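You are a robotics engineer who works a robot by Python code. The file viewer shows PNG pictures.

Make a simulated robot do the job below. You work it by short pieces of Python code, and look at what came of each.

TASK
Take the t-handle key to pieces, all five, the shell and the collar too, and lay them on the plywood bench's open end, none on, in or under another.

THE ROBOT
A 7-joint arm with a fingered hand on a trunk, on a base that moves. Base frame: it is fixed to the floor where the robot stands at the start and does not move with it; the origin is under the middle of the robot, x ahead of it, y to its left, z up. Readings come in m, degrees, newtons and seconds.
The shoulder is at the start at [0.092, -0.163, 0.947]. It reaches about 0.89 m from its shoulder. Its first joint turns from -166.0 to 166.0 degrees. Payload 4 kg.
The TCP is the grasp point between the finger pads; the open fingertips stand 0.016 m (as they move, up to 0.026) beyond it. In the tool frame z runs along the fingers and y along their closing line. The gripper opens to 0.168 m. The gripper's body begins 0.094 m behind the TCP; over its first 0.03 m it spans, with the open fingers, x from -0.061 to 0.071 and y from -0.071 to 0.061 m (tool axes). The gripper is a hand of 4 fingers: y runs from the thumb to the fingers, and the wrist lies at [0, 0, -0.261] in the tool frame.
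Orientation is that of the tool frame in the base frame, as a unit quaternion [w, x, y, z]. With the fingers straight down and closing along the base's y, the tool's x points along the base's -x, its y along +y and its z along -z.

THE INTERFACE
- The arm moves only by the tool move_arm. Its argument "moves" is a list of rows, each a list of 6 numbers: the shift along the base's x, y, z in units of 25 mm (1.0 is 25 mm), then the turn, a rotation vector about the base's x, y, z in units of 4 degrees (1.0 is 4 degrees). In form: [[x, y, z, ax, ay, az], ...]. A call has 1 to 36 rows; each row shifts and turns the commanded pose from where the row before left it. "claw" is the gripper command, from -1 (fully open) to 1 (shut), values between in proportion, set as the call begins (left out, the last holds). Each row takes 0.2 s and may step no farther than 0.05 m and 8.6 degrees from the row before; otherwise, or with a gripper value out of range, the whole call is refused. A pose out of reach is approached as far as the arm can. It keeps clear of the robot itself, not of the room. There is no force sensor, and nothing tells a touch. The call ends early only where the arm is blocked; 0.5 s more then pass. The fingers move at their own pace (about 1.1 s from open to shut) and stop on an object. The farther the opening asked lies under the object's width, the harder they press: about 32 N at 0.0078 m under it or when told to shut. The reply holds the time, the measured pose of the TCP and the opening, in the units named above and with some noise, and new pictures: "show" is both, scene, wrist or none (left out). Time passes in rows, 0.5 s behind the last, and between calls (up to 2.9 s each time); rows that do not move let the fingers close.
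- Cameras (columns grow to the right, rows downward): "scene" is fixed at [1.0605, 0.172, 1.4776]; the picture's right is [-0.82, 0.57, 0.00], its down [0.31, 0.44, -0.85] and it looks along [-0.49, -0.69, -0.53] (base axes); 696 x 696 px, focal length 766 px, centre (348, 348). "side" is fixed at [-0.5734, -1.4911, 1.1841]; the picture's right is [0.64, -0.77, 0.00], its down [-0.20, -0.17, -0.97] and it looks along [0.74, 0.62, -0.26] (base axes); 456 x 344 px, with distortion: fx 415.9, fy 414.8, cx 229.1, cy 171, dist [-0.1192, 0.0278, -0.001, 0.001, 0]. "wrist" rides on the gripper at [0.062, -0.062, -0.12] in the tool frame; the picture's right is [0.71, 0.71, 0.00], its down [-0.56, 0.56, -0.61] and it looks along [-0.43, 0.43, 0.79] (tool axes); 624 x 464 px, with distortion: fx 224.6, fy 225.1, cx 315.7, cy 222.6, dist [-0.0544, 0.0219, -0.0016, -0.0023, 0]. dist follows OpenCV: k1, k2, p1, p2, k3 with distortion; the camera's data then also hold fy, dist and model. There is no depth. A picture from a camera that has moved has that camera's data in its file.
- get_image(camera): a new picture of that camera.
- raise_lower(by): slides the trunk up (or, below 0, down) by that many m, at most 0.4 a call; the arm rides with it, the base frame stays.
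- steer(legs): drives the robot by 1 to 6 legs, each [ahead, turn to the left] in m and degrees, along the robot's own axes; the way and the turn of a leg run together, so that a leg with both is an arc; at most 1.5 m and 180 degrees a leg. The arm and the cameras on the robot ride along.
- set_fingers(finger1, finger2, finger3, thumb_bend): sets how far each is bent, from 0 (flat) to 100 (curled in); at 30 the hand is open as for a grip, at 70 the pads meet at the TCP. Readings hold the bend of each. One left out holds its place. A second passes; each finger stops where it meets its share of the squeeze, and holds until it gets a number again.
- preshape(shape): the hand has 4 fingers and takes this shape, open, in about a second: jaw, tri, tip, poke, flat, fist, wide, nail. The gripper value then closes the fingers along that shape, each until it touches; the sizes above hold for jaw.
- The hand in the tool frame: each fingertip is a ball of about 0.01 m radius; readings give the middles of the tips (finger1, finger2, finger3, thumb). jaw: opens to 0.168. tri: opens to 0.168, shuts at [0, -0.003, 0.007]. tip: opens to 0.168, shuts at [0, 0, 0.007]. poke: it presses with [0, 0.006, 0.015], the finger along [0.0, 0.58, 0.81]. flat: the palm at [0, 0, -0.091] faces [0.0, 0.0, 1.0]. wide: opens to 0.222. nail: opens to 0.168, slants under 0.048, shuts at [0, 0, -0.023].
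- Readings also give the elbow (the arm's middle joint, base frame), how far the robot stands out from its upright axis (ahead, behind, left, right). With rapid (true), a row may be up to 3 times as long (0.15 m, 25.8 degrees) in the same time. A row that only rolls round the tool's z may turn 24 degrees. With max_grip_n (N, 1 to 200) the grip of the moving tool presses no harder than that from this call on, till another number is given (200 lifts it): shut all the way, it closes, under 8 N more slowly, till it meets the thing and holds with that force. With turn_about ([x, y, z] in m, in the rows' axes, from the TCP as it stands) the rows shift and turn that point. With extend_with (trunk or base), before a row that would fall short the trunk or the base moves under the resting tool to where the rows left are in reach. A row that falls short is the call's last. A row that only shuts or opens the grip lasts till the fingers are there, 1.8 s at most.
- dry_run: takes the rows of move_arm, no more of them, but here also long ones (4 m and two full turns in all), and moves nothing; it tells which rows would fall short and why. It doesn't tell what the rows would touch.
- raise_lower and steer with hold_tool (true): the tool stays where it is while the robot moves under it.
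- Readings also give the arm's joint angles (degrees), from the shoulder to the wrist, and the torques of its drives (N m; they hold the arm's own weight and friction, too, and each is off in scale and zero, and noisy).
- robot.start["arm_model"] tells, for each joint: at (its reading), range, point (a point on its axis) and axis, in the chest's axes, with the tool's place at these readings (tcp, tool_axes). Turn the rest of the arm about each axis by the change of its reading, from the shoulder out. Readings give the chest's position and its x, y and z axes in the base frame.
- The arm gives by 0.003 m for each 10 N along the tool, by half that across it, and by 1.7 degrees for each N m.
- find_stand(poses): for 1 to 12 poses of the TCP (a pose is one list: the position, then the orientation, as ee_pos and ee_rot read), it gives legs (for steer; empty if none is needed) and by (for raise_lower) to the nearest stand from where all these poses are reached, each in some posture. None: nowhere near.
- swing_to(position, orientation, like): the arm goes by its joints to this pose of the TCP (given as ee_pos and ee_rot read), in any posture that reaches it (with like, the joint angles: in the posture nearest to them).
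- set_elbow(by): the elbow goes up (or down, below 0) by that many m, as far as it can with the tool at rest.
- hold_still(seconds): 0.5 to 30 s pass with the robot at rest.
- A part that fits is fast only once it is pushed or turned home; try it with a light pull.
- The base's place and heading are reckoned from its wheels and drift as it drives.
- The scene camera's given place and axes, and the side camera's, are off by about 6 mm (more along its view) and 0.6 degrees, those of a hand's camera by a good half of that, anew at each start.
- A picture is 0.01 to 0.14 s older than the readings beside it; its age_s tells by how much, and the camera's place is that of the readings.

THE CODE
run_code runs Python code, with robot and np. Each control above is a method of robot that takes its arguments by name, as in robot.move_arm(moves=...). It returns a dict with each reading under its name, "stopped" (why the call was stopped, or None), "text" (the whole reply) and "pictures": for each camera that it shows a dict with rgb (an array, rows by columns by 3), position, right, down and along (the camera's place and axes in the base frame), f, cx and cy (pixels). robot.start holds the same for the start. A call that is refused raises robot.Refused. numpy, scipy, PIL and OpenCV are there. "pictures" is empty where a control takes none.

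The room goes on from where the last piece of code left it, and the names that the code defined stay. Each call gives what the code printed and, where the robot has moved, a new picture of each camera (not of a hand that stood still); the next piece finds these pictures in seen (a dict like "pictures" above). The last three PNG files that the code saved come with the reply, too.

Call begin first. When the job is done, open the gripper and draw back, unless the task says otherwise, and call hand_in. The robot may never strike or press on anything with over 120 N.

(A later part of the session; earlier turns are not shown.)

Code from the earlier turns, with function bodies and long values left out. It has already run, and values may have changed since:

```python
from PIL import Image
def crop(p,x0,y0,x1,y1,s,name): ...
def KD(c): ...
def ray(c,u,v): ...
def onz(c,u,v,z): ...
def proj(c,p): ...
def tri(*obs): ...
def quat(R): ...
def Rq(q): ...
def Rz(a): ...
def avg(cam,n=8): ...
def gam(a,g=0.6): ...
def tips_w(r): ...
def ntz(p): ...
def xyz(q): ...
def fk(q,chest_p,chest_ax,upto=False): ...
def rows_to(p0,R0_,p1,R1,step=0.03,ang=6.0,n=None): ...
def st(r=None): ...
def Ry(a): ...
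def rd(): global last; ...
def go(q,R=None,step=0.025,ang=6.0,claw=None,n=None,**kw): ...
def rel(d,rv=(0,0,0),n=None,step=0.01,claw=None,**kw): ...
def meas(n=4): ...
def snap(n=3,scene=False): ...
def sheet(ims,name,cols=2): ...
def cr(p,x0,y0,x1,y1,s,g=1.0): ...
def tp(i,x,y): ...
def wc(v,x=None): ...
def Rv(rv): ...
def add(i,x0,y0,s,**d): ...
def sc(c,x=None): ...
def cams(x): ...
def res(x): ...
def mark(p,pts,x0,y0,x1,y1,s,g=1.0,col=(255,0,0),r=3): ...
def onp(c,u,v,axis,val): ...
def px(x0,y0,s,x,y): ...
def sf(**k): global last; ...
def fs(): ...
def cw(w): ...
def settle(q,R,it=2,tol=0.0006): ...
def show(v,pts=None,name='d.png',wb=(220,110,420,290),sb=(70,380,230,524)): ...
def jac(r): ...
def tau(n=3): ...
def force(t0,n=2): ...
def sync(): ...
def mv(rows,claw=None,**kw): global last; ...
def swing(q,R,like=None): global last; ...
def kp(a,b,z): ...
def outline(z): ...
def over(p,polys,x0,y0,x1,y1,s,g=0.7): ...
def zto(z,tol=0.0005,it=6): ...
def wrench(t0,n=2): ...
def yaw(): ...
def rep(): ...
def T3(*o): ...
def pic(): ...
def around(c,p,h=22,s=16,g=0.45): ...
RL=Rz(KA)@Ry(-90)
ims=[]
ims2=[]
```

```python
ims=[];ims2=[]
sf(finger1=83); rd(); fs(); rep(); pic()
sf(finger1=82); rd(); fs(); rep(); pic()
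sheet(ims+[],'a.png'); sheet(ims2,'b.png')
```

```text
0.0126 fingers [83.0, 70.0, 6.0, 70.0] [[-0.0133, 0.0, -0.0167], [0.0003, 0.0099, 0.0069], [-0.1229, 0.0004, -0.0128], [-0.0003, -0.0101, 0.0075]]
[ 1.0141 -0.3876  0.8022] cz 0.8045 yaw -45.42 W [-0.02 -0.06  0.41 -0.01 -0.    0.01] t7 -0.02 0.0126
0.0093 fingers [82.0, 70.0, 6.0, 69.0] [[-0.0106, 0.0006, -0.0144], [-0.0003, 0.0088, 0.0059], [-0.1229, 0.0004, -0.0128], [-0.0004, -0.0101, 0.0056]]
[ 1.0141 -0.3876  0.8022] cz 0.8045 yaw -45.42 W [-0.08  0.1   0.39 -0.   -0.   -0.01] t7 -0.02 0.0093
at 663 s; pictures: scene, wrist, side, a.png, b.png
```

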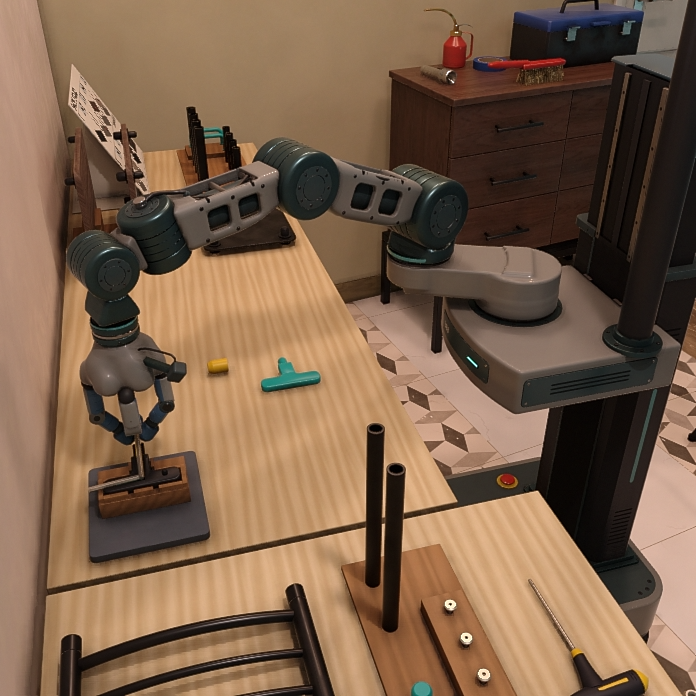

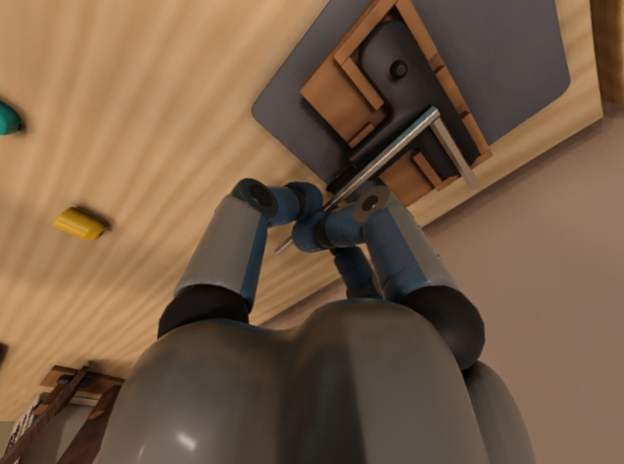

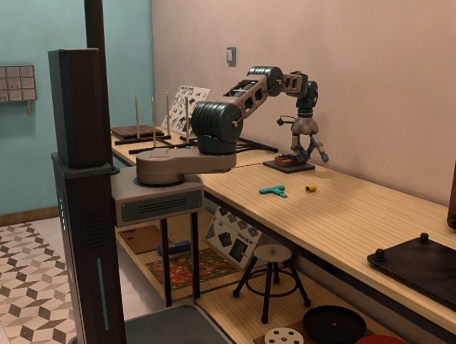

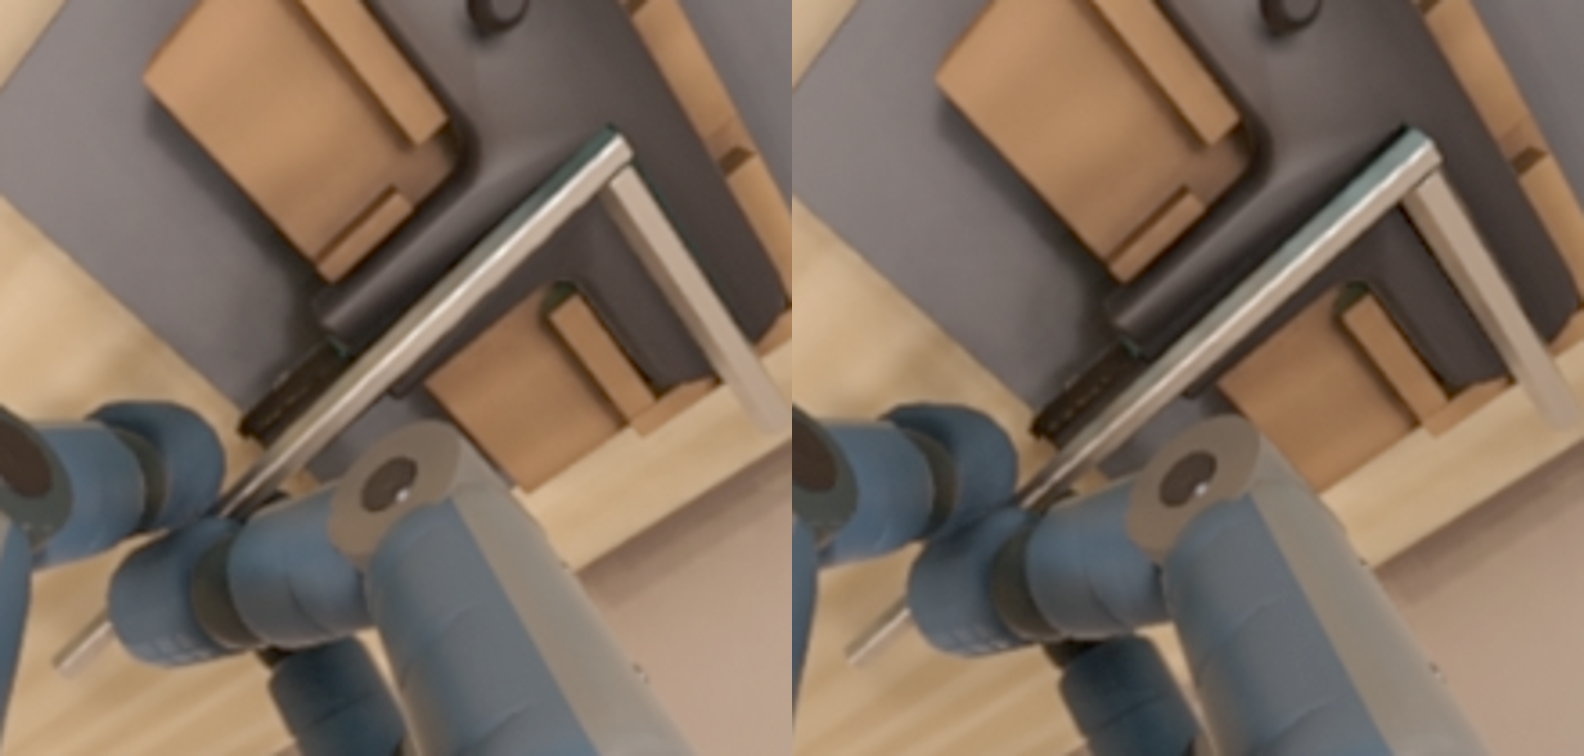

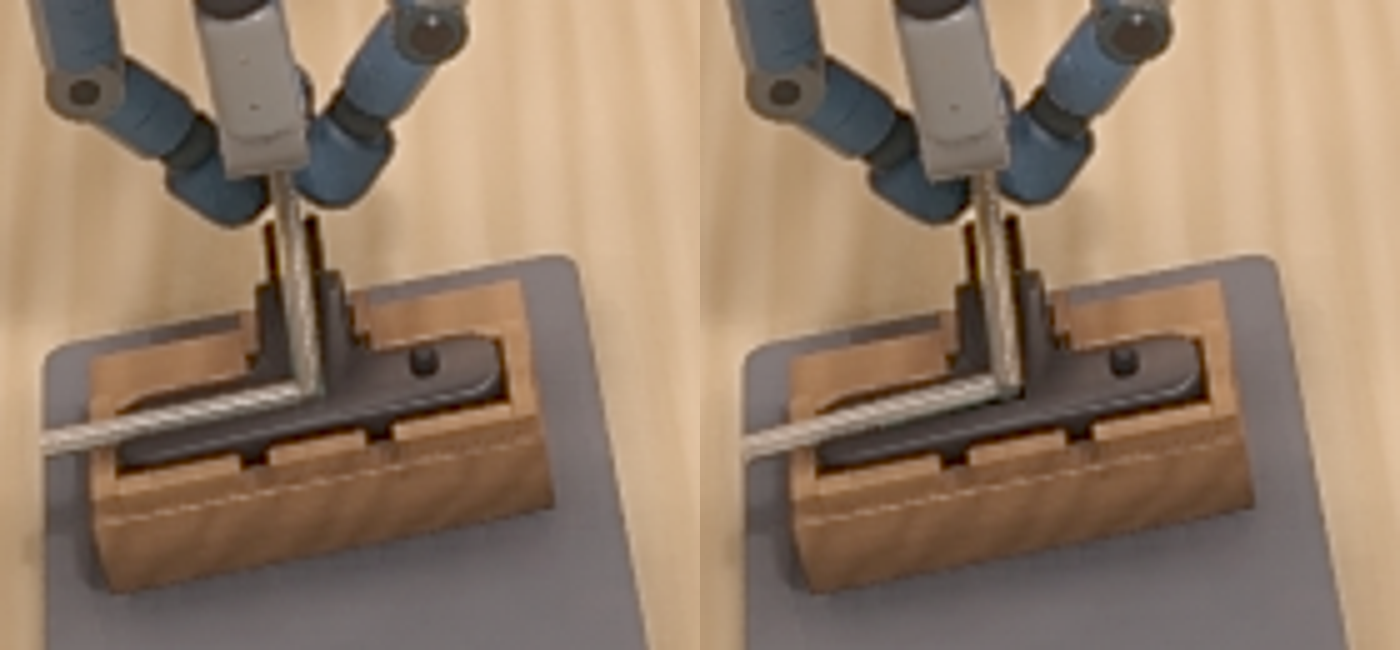

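```python
ims=[];ims2=[]
sf(finger1=81); rd(); fs(); rep(); pic()
rel([0,0,0.006],n=5); rep(); fs(); pic()
sheet(ims+[],'a.png'); sheet(ims2,'b.png')
```

```text
0.0074 fingers [81.0, 69.0, 6.0, 70.0] [[-0.0091, 0.0, -0.0114], [0.0002, 0.0116, 0.0076], [-0.1229, 0.0004, -0.0128], [0.0, -0.0079, 0.0071]]
[ 1.0141 -0.3876  0.8022] cz 0.8045 yaw -45.42 W [-0.06  0.12  0.58  0.01  0.   -0.03] t7 0.03 0.0074
[ 1.0134 -0.3885  0.8076] cz 0.8105 yaw -45.42 W [ 0.05 -0.09  0.52  0.    0.   -0.01] t7 0.0 0.0074
0.0074 fingers [81.0, 69.0, 6.0, 70.0] [[-0.0091, 0.0, -0.0114], [0.0002, 0.0116, 0.0076], [-0.1229, 0.0004, -0.0128], [0.0001, -0.0087, 0.0084]]
at 668 s; pictures: scene, wrist, side, a.png, b.png
```

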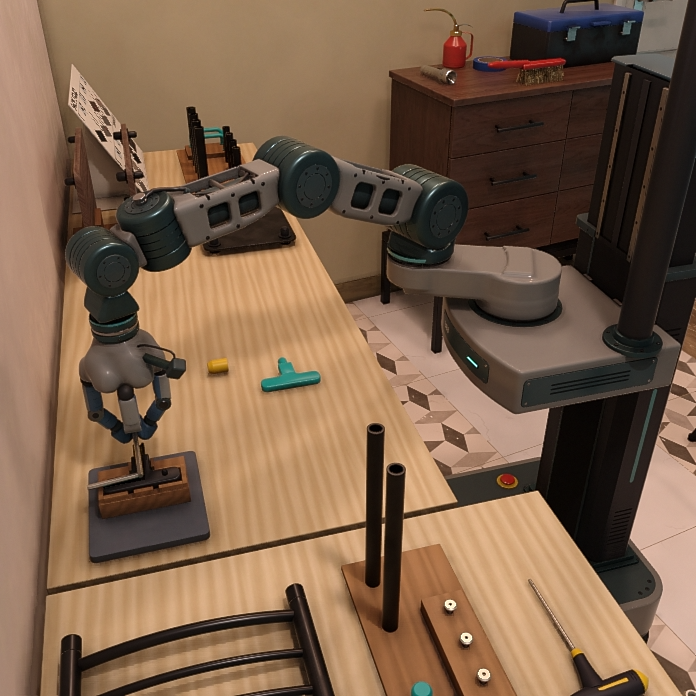

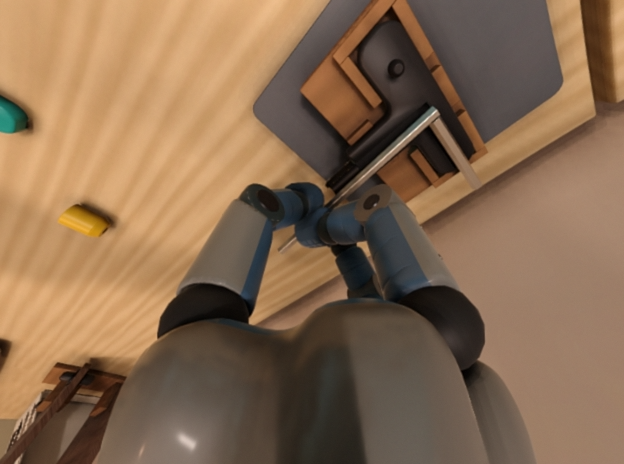

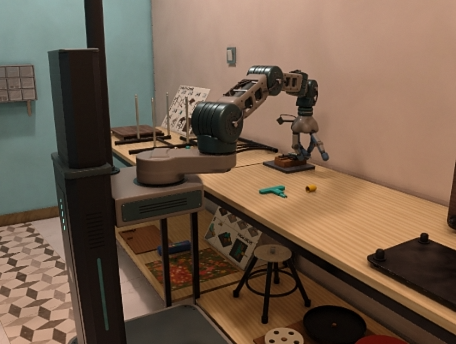

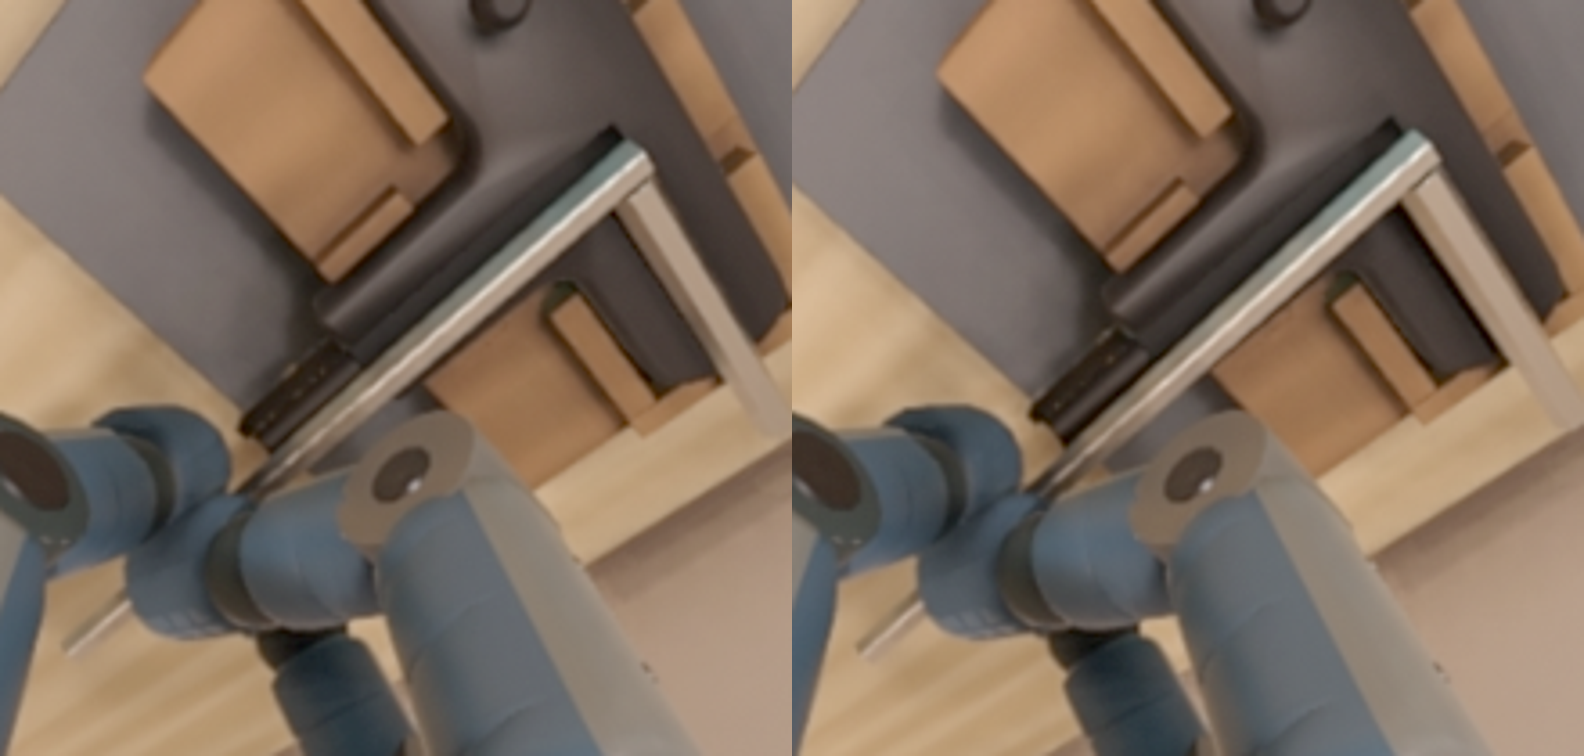

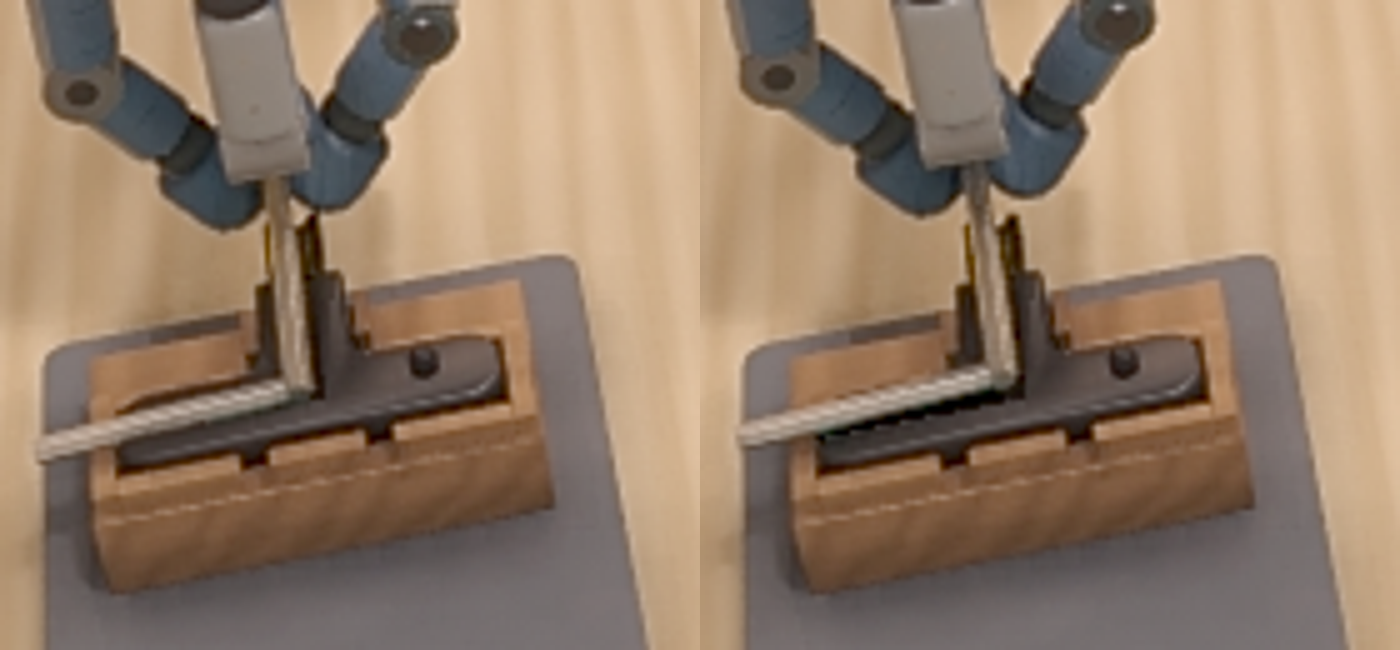

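```python
ims=[];ims2=[]
rel([0,0,0.007],n=5); rep(); fs(); pic()
rel([0,0,0.008],n=5); rep(); fs(); pic()
sheet(ims+[],'a.png'); sheet(ims2,'b.png')
```

```text
[ 1.0149 -0.3881  0.8148] cz 0.8175 yaw -45.42 W [ 0.14 -0.11  0.37 -0.    0.    0.02] t7 -0.02 0.0074
0.0074 fingers [81.0, 69.0, 6.0, 70.0] [[-0.0091, 0.0, -0.0114], [0.0002, 0.0116, 0.0076], [-0.1229, 0.0004, -0.0128], [0.0001, -0.0087, 0.0084]]
[ 1.0145 -0.389   0.8228] cz 0.8255 yaw -45.42 W [-0.02  0.08  0.61 -0.    0.    0.  ] t7 0.0 0.0074
0.0074 fingers [81.0, 69.0, 6.0, 70.0] [[-0.0091, 0.0, -0.0114], [0.0002, 0.0116, 0.0076], [-0.1229, 0.0004, -0.0128], [0.0001, -0.0087, 0.0084]]
at 673 s; pictures: scene, wrist, side, a.png, b.png
```

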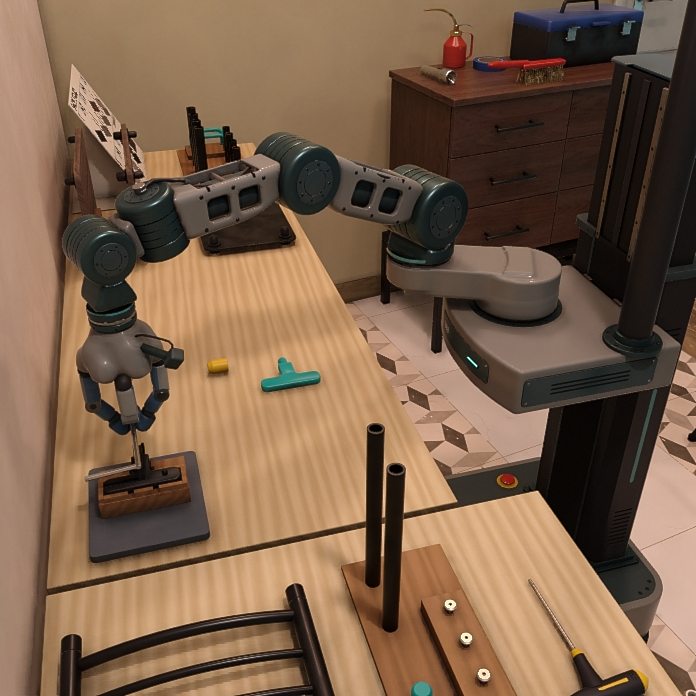

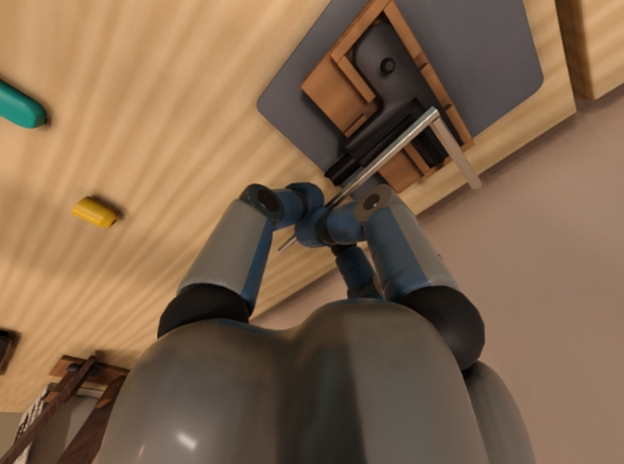

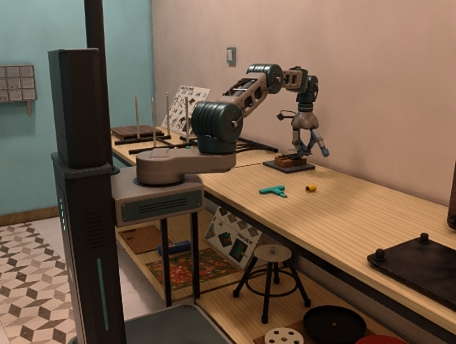

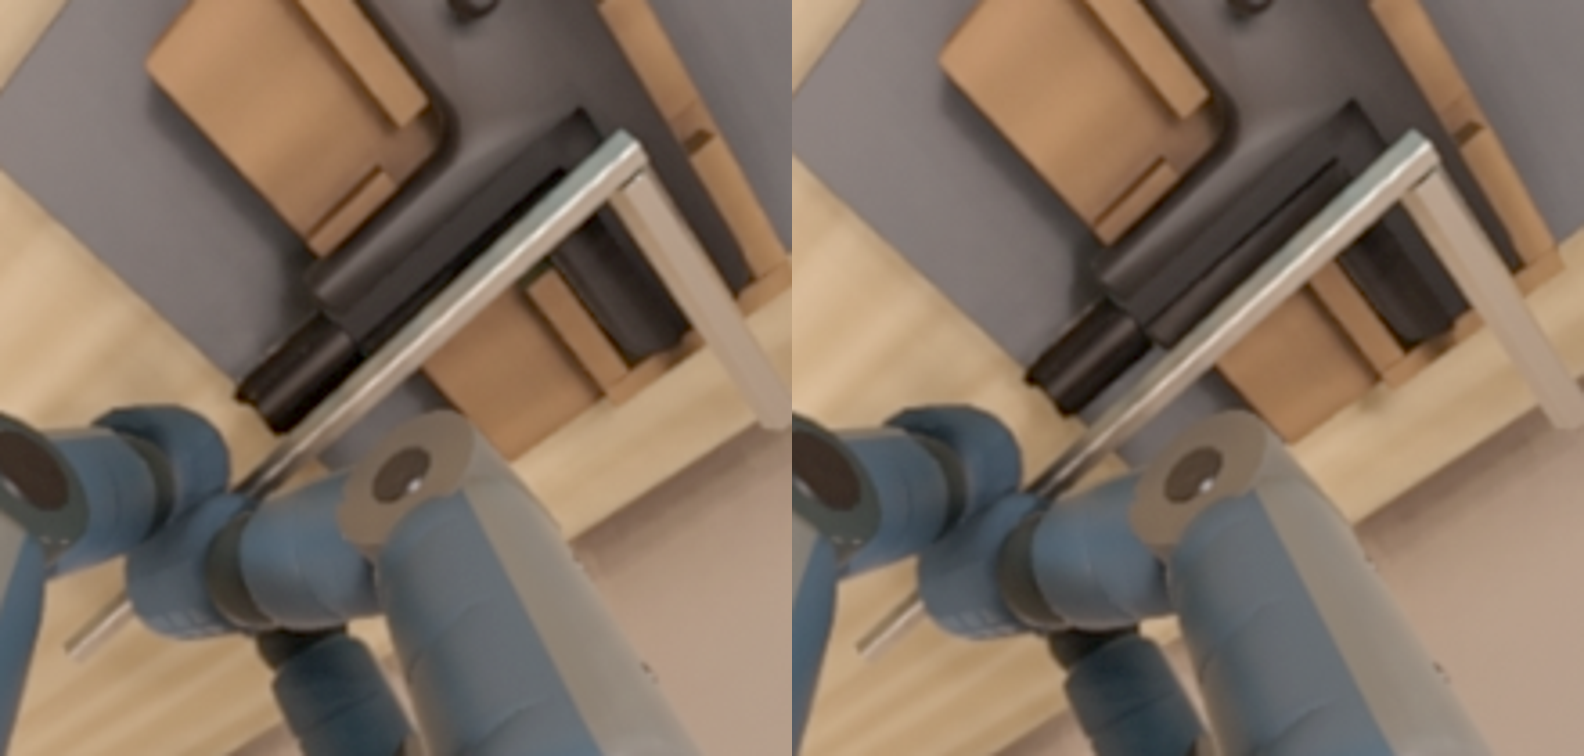

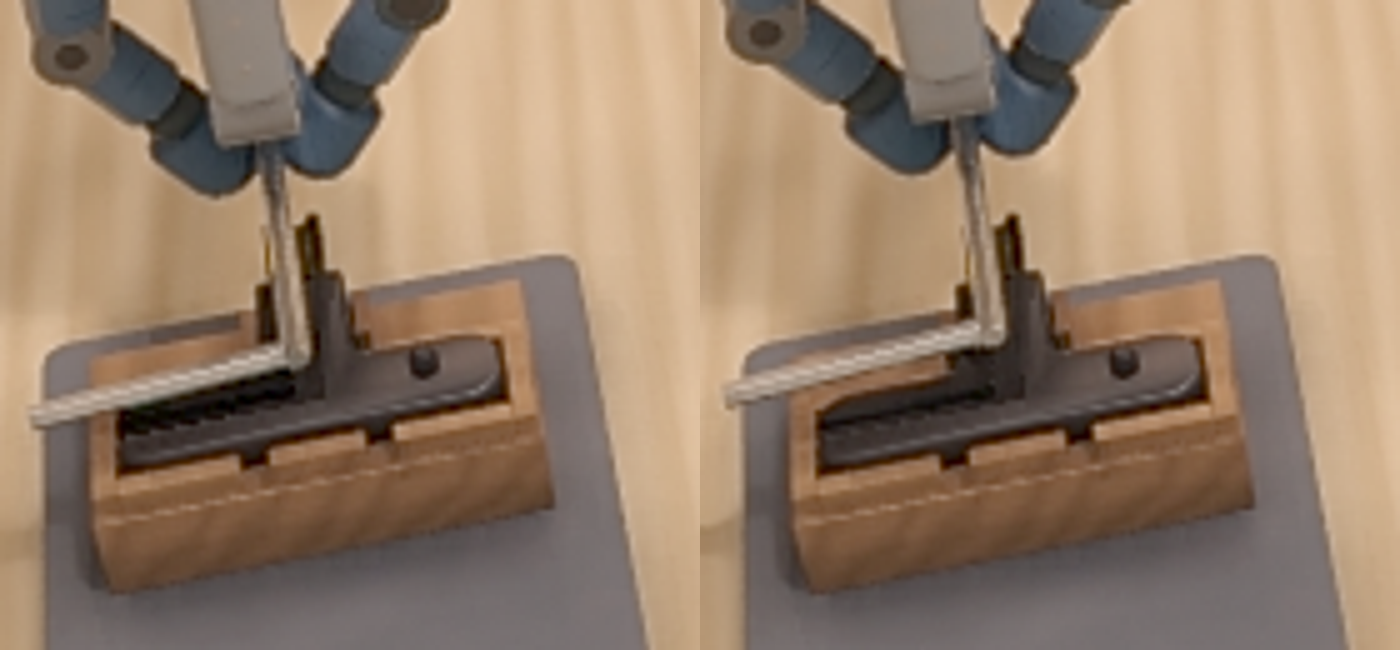

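```python
ims=[];ims2=[]
go([1.0145,-0.42,0.83],RL,step=0.003)
go([0.84,-0.42,0.83],RL,step=0.005)
go([0.84,-0.42,0.78],RL,step=0.004)
t0=tau(); rep(); fs()
v=snap(4,scene=True)
a=cr(v,240,60,520,300,3,0.7); b=cr(v['scene'],150,380,290,500,6,0.7)
sheet([a,b],'a.png')
```

```text
[ 0.8386 -0.4197  0.7794] cz 0.78 yaw -45.42 W [ 0.06 -0.09  0.03  0.   -0.01  0.02] t7 -0.01 0.0072
0.0072 fingers [80.0, 69.0, 6.0, 70.0] [[-0.0091, 0.0, -0.0114], [0.0002, 0.0116, 0.0076], [-0.1229, 0.0004, -0.0128], [0.0011, -0.0091, 0.0078]]
at 690 s; pictures: scene, wrist, side, a.png
```

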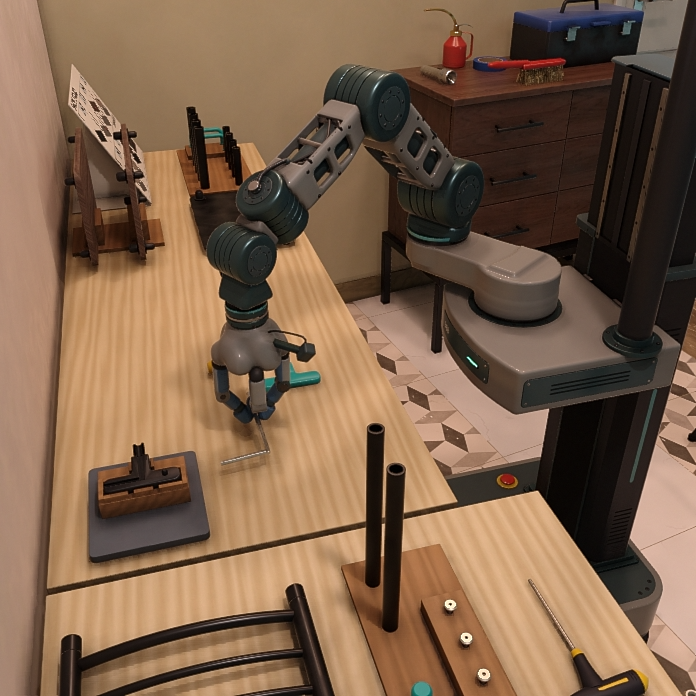

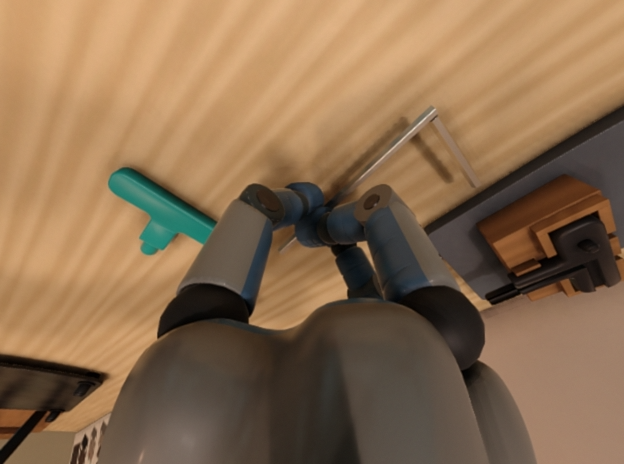

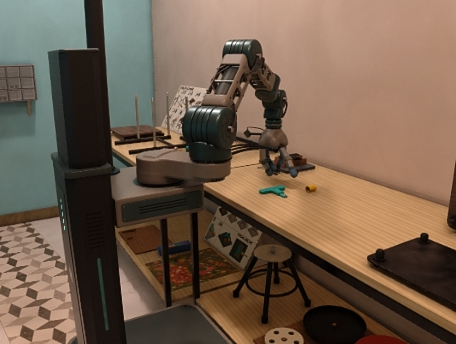

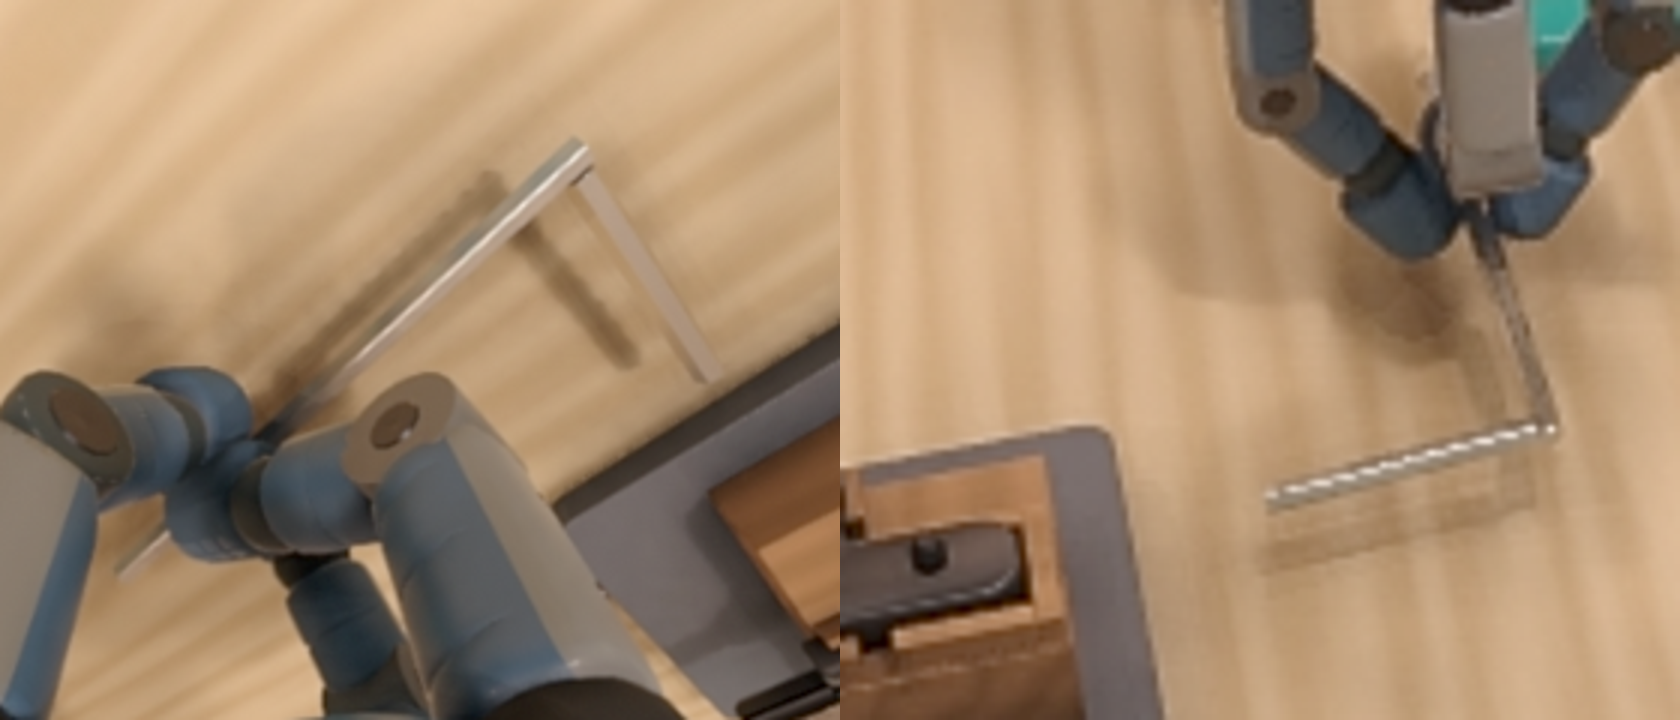

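```python
W=wc(v); S=sc(v['scene'])
print('corner',T3((W,*px(240,60,3,578,155)),(S,*px(150,380,6,1550-840,430))))
print('short tip',T3((W,*px(240,60,3,708,380)),(S,*px(150,380,6,1268-840,500))))
print('tcp',ntz(v['tcp']))
```

```text
corner (array([ 0.8397, -0.3292,  0.7728]), [0.0001, 0.0001])
short tip (array([ 0.9077, -0.33  ,  0.7682]), [0.0012, 0.0012])
tcp [ 0.8386 -0.4197  0.7794]
at 690 s; pictures: none, as the robot has not moved
```

```python
def pic2(wb=(240,60,520,300),ws=2.8,sb=(150,380,290,500),ss=5.6):
    a=cr(avg('wrist',3),*wb,ws,0.7); b=cr(avg('scene',3),*sb,ss,0.7)
    h=min(a.shape[0],b.shape[0]); w=min(a.shape[1],b.shape[1]); ims.extend([a[:h,:w],b[:h,:w]])
ims=[]
go([0.84,-0.42,0.762],RL,step=0.003); rep()
zto(0.7572); rep(); pic2()
sf(finger1=82); sf(finger1=84); sf(finger1=86); fs(); rep(); pic2()
sheet(ims,'a.png')
```

```text
[ 0.8402 -0.4214  0.7608] cz 0.762 yaw -45.42 W [-0.   -0.04 -0.19  0.01 -0.    0.01] t7 0.01 0.0072
at [ 0.8409 -0.4186  0.7587] cmd [ 0.84   -0.42    0.7555]
[ 0.8398 -0.4195  0.7582] cz 0.7555 yaw -45.52 W [-1.65  1.06 -7.58  0.04 -0.   -0.  ] t7 -0.01 0.0067
0.0191 fingers [86.0, 70.0, 6.0, 70.0] [[-0.0165, 0.0005, -0.0226], [0.0001, 0.008, 0.007], [-0.1229, 0.0004, -0.0128], [-0.0007, -0.0095, 0.0071]]
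[ 0.8404 -0.4195  0.7579] cz 0.7555 yaw -45.52 W [-2.78  0.78 -6.64  0.05  0.01  0.02] t7 -0.03 0.0197
at 709 s; pictures: scene, wrist, side, a.png
```

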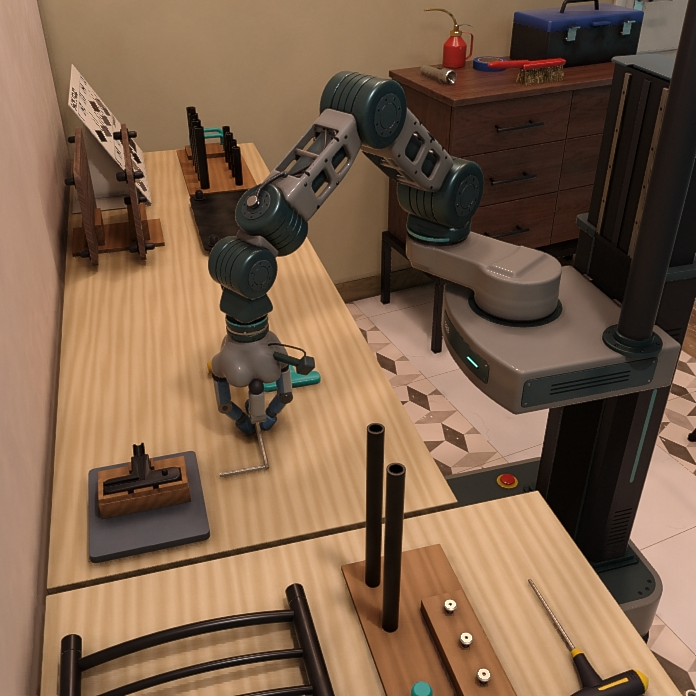

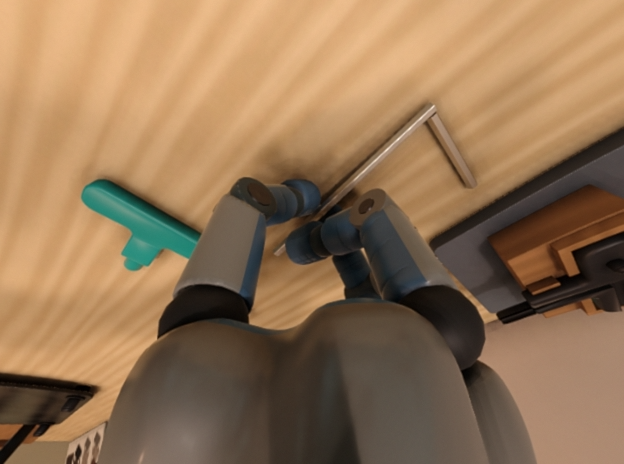

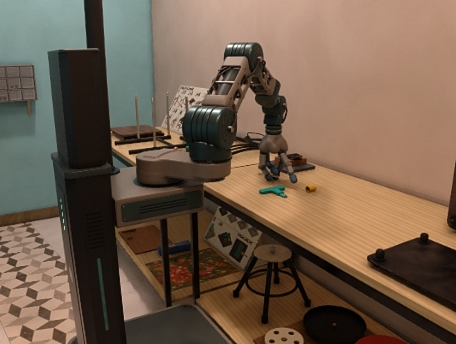

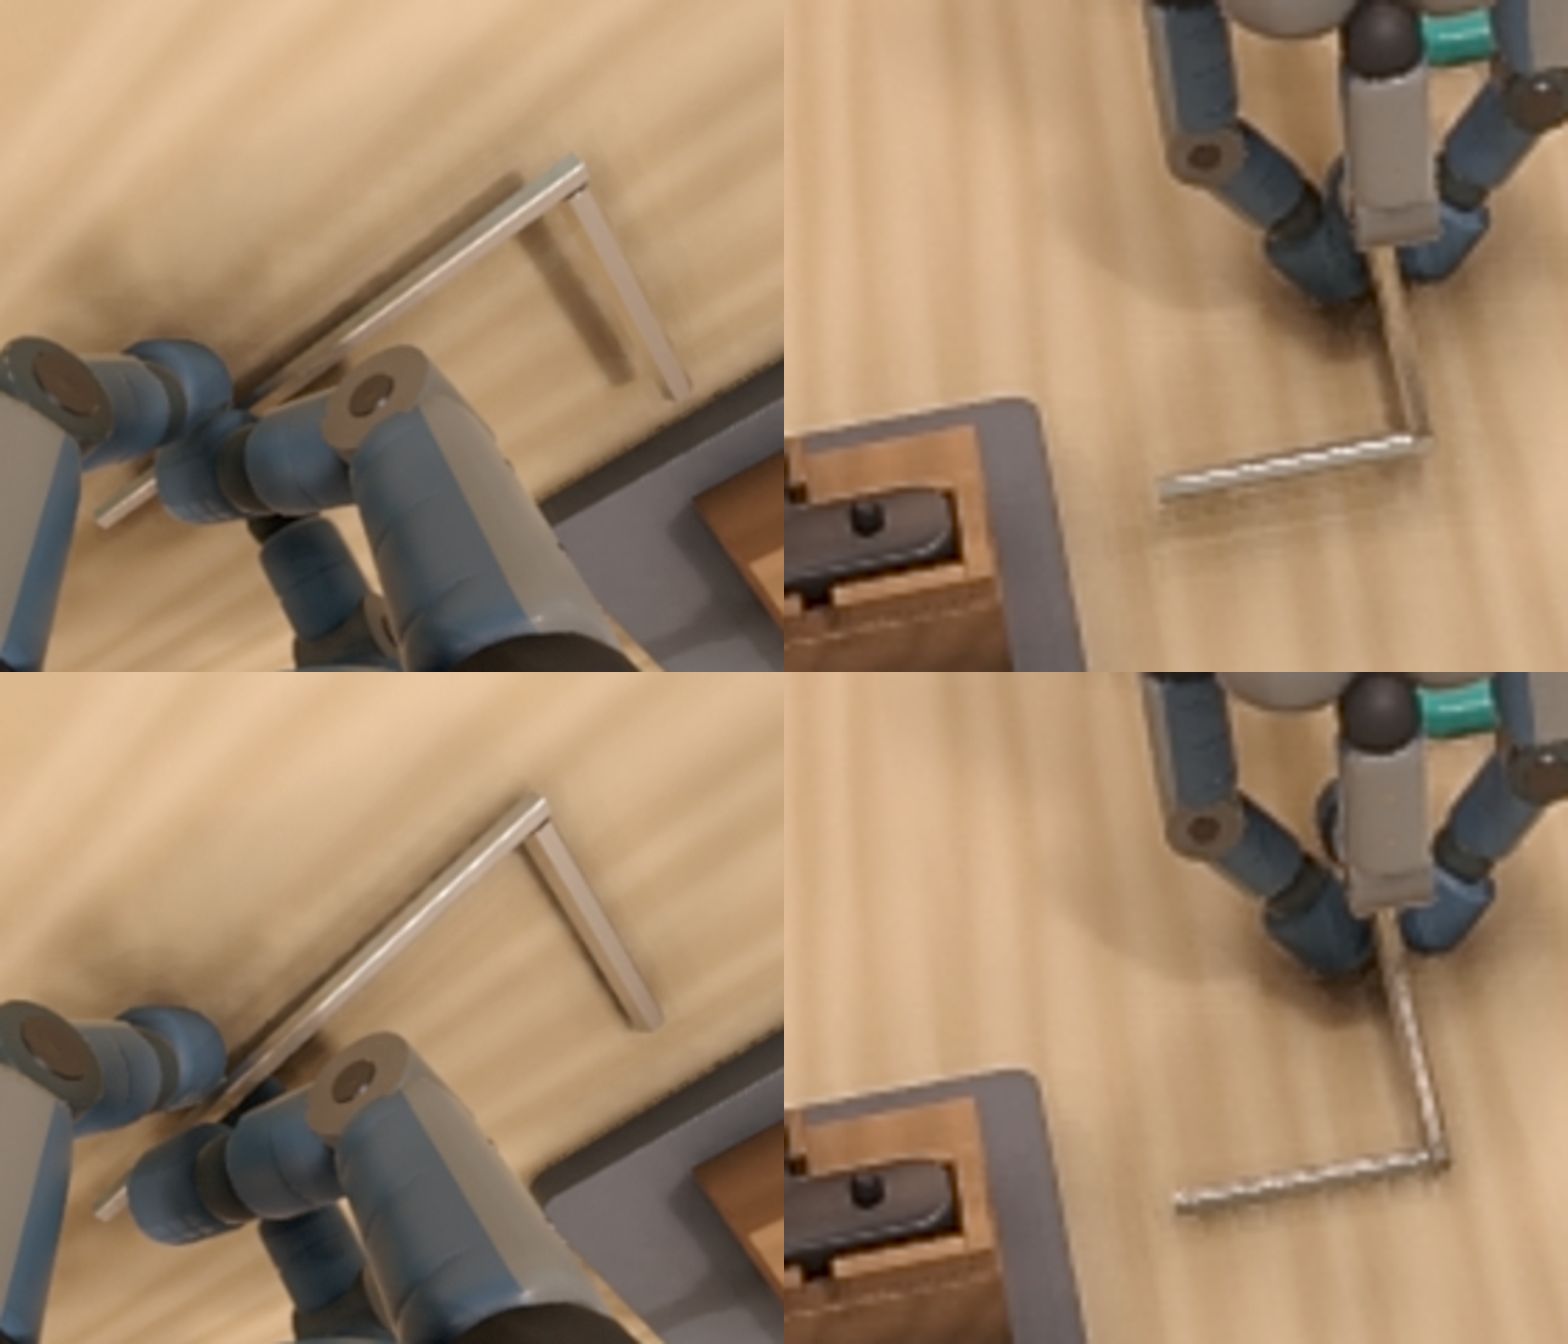

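```python
ims=[]
rel([0,0,0.0035],n=2); rep()
for b in [69,68,67,66]:
    sf(finger2=b,thumb_bend=b); fs()
rep(); pic2()
sf(finger2=62,thumb_bend=62); rd(); fs(); rep()
rel([0,0,0.03],step=0.004); pic2()
sheet(ims,'a.png')
```

```text
[ 0.8401 -0.4203  0.7578] cz 0.759 yaw -45.42 W [-1.45 -0.83 -2.19  0.    0.   -0.01] t7 0.01 0.0182
0.0179 fingers [86.0, 70.0, 8.0, 71.0] [[-0.0165, 0.0005, -0.0226], [0.0003, 0.009, 0.0081], [-0.1211, -0.0003, -0.0113], [-0.0001, -0.0087, 0.0064]]
0.0209 fingers [86.0, 70.0, 10.0, 69.0] [[-0.0165, 0.0005, -0.0226], [-0.0004, 0.0103, 0.0072], [-0.1182, 0.0007, -0.0101], [0.0, -0.014, 0.0077]]
0.0229 fingers [86.0, 67.0, 6.0, 67.0] [[-0.0165, 0.0005, -0.0226], [0.0002, 0.0143, 0.0071], [-0.1228, -0.0002, -0.0121], [0.0007, -0.0181, 0.0069]]
0.024 fingers [86.0, 67.0, 7.0, 64.0] [[-0.0165, 0.0005, -0.0226], [0.0002, 0.0149, 0.0075], [-0.1222, -0.0003, -0.0124], [0.001, -0.0221, 0.0067]]
[ 0.8389 -0.4196  0.7591] cz 0.759 yaw -45.42 W [ 0.93 -0.06 -3.25 -0.   -0.01  0.01] t7 -0.03 0.0239
0.0272 fingers [86.0, 63.0, 6.0, 60.0] [[-0.0165, 0.0005, -0.0226], [0.0, 0.0248, 0.0071], [-0.1225, -0.0007, -0.0116], [0.0, -0.0282, 0.0057]]
[ 0.8394 -0.4196  0.7585] cz 0.759 yaw -45.42 W [ 0.09 -0.22 -2.81  0.01 -0.01 -0.  ] t7 0.02 0.0273
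at 722 s; pictures: scene, wrist, side, a.png
```

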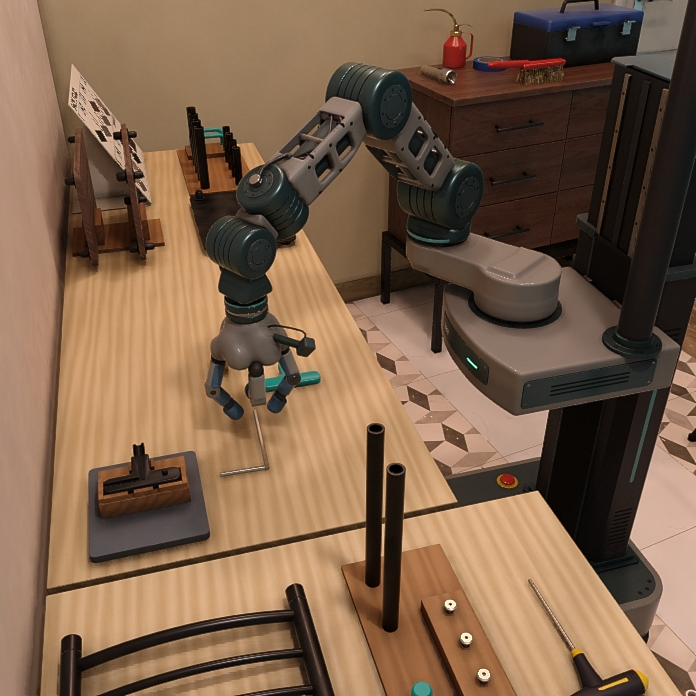

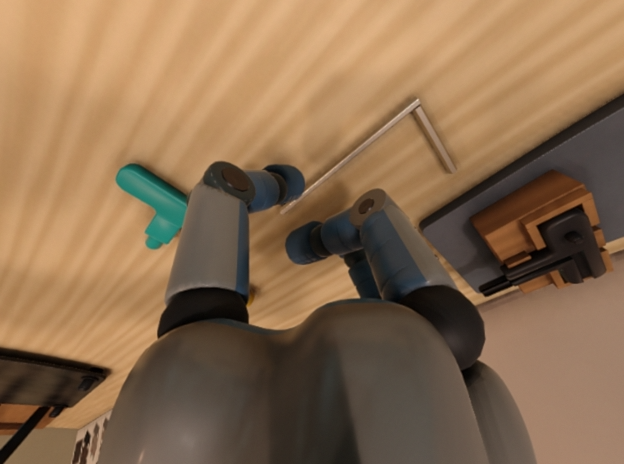

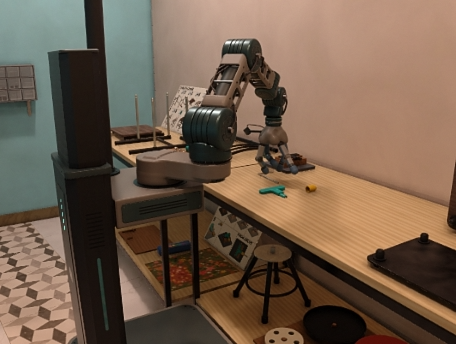

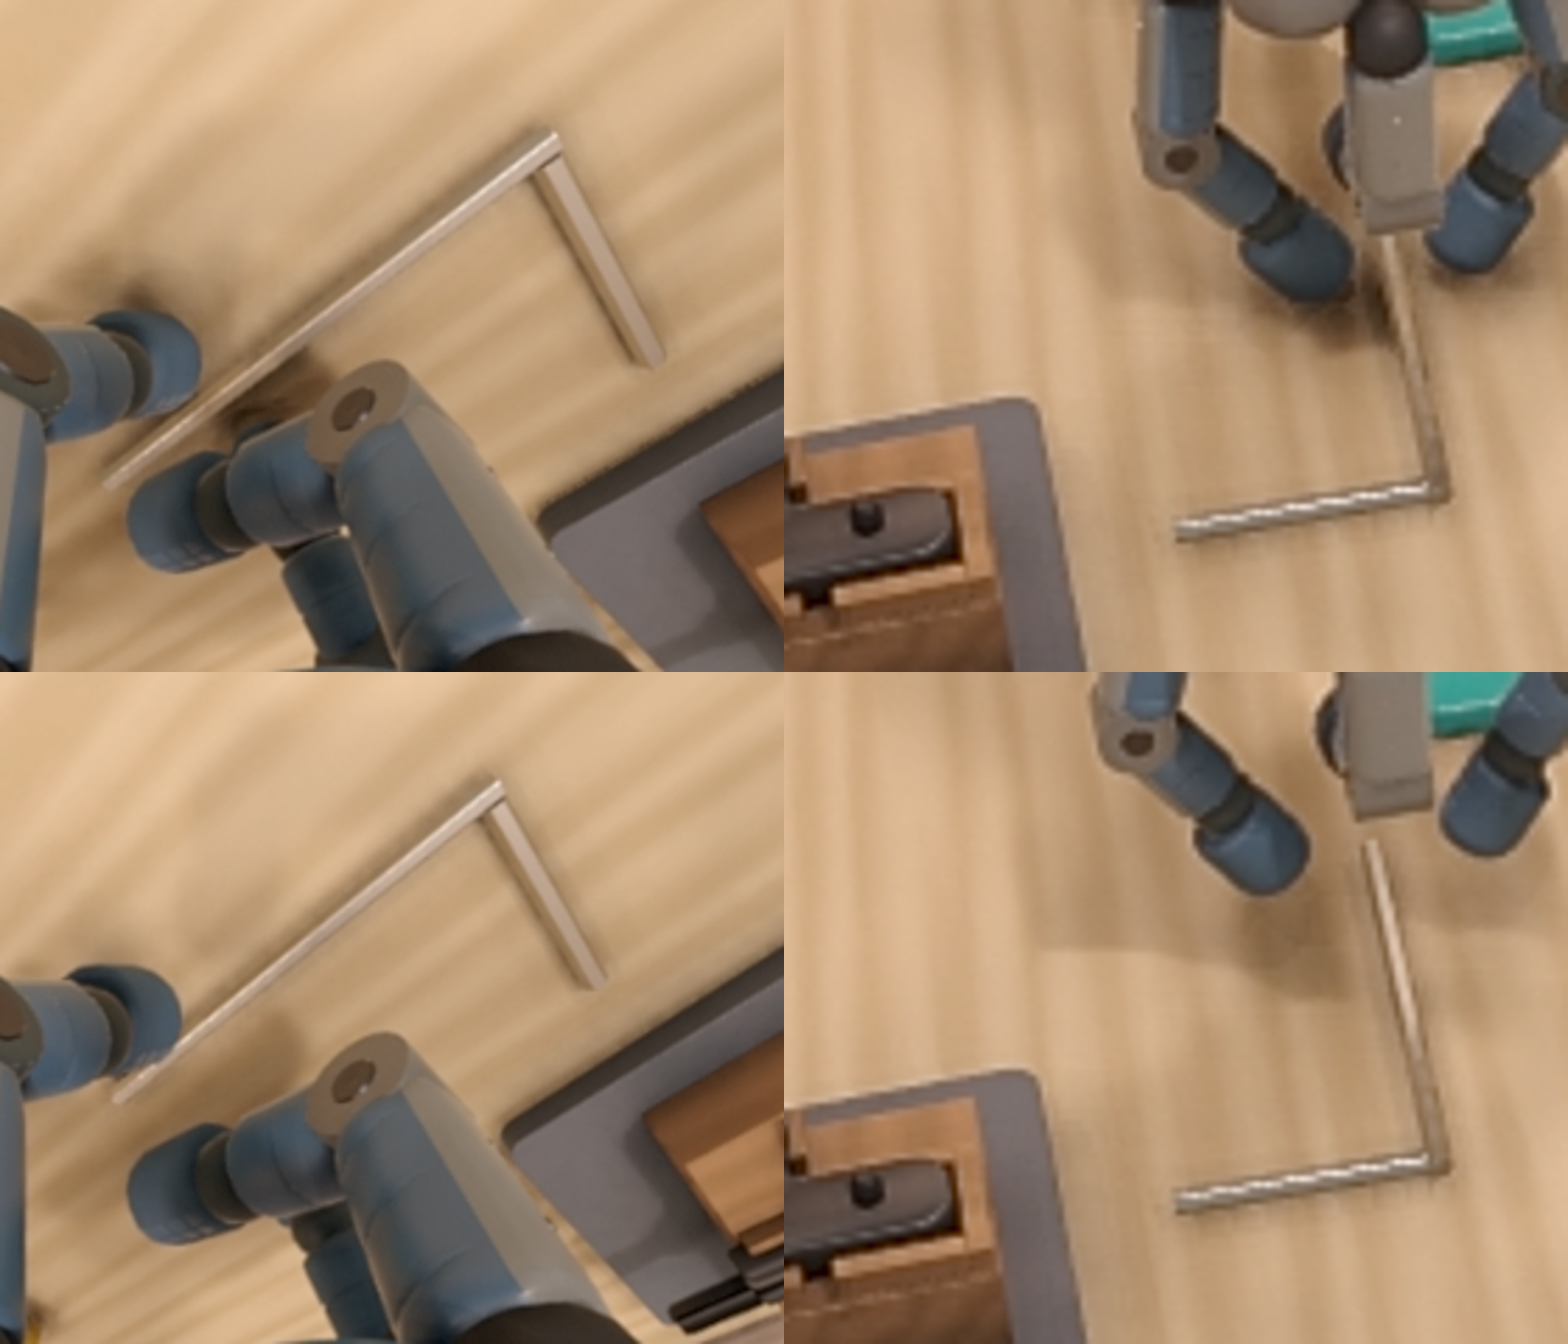

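```python
go([0.86,-0.42,0.86],RL)
last=robot.preshape(shape='tip'); fs()
mv([[0]*6],claw=cw(0.05)); rd(); fs()
go([1.0,-0.375,0.84],RL)
v1=snap(5,scene=True)
Image.fromarray(cr(v1,280,0,520,230,6,0.5)).save('a.png')
Image.fromarray(cr(v1['scene'],80,420,220,530,10,0.5)).save('b.png')
```

```text
0.1674 tip [8.0, 31.0, 4.0, 30.0] [[0.1194, 0.0007, -0.0087], [0.0003, 0.0903, 0.0085], [-0.1246, -0.0003, -0.0125], [0.0003, -0.0912, 0.0074]]
0.0492 tip [5.0, 58.0, 4.0, 58.0] [[0.1236, 0.0001, -0.0125], [0.0004, 0.0358, 0.0069], [-0.1235, -0.0005, -0.0128], [-0.0006, -0.0347, 0.0065]]
at 731 s; pictures: scene, wrist, side, a.png, b.png
```

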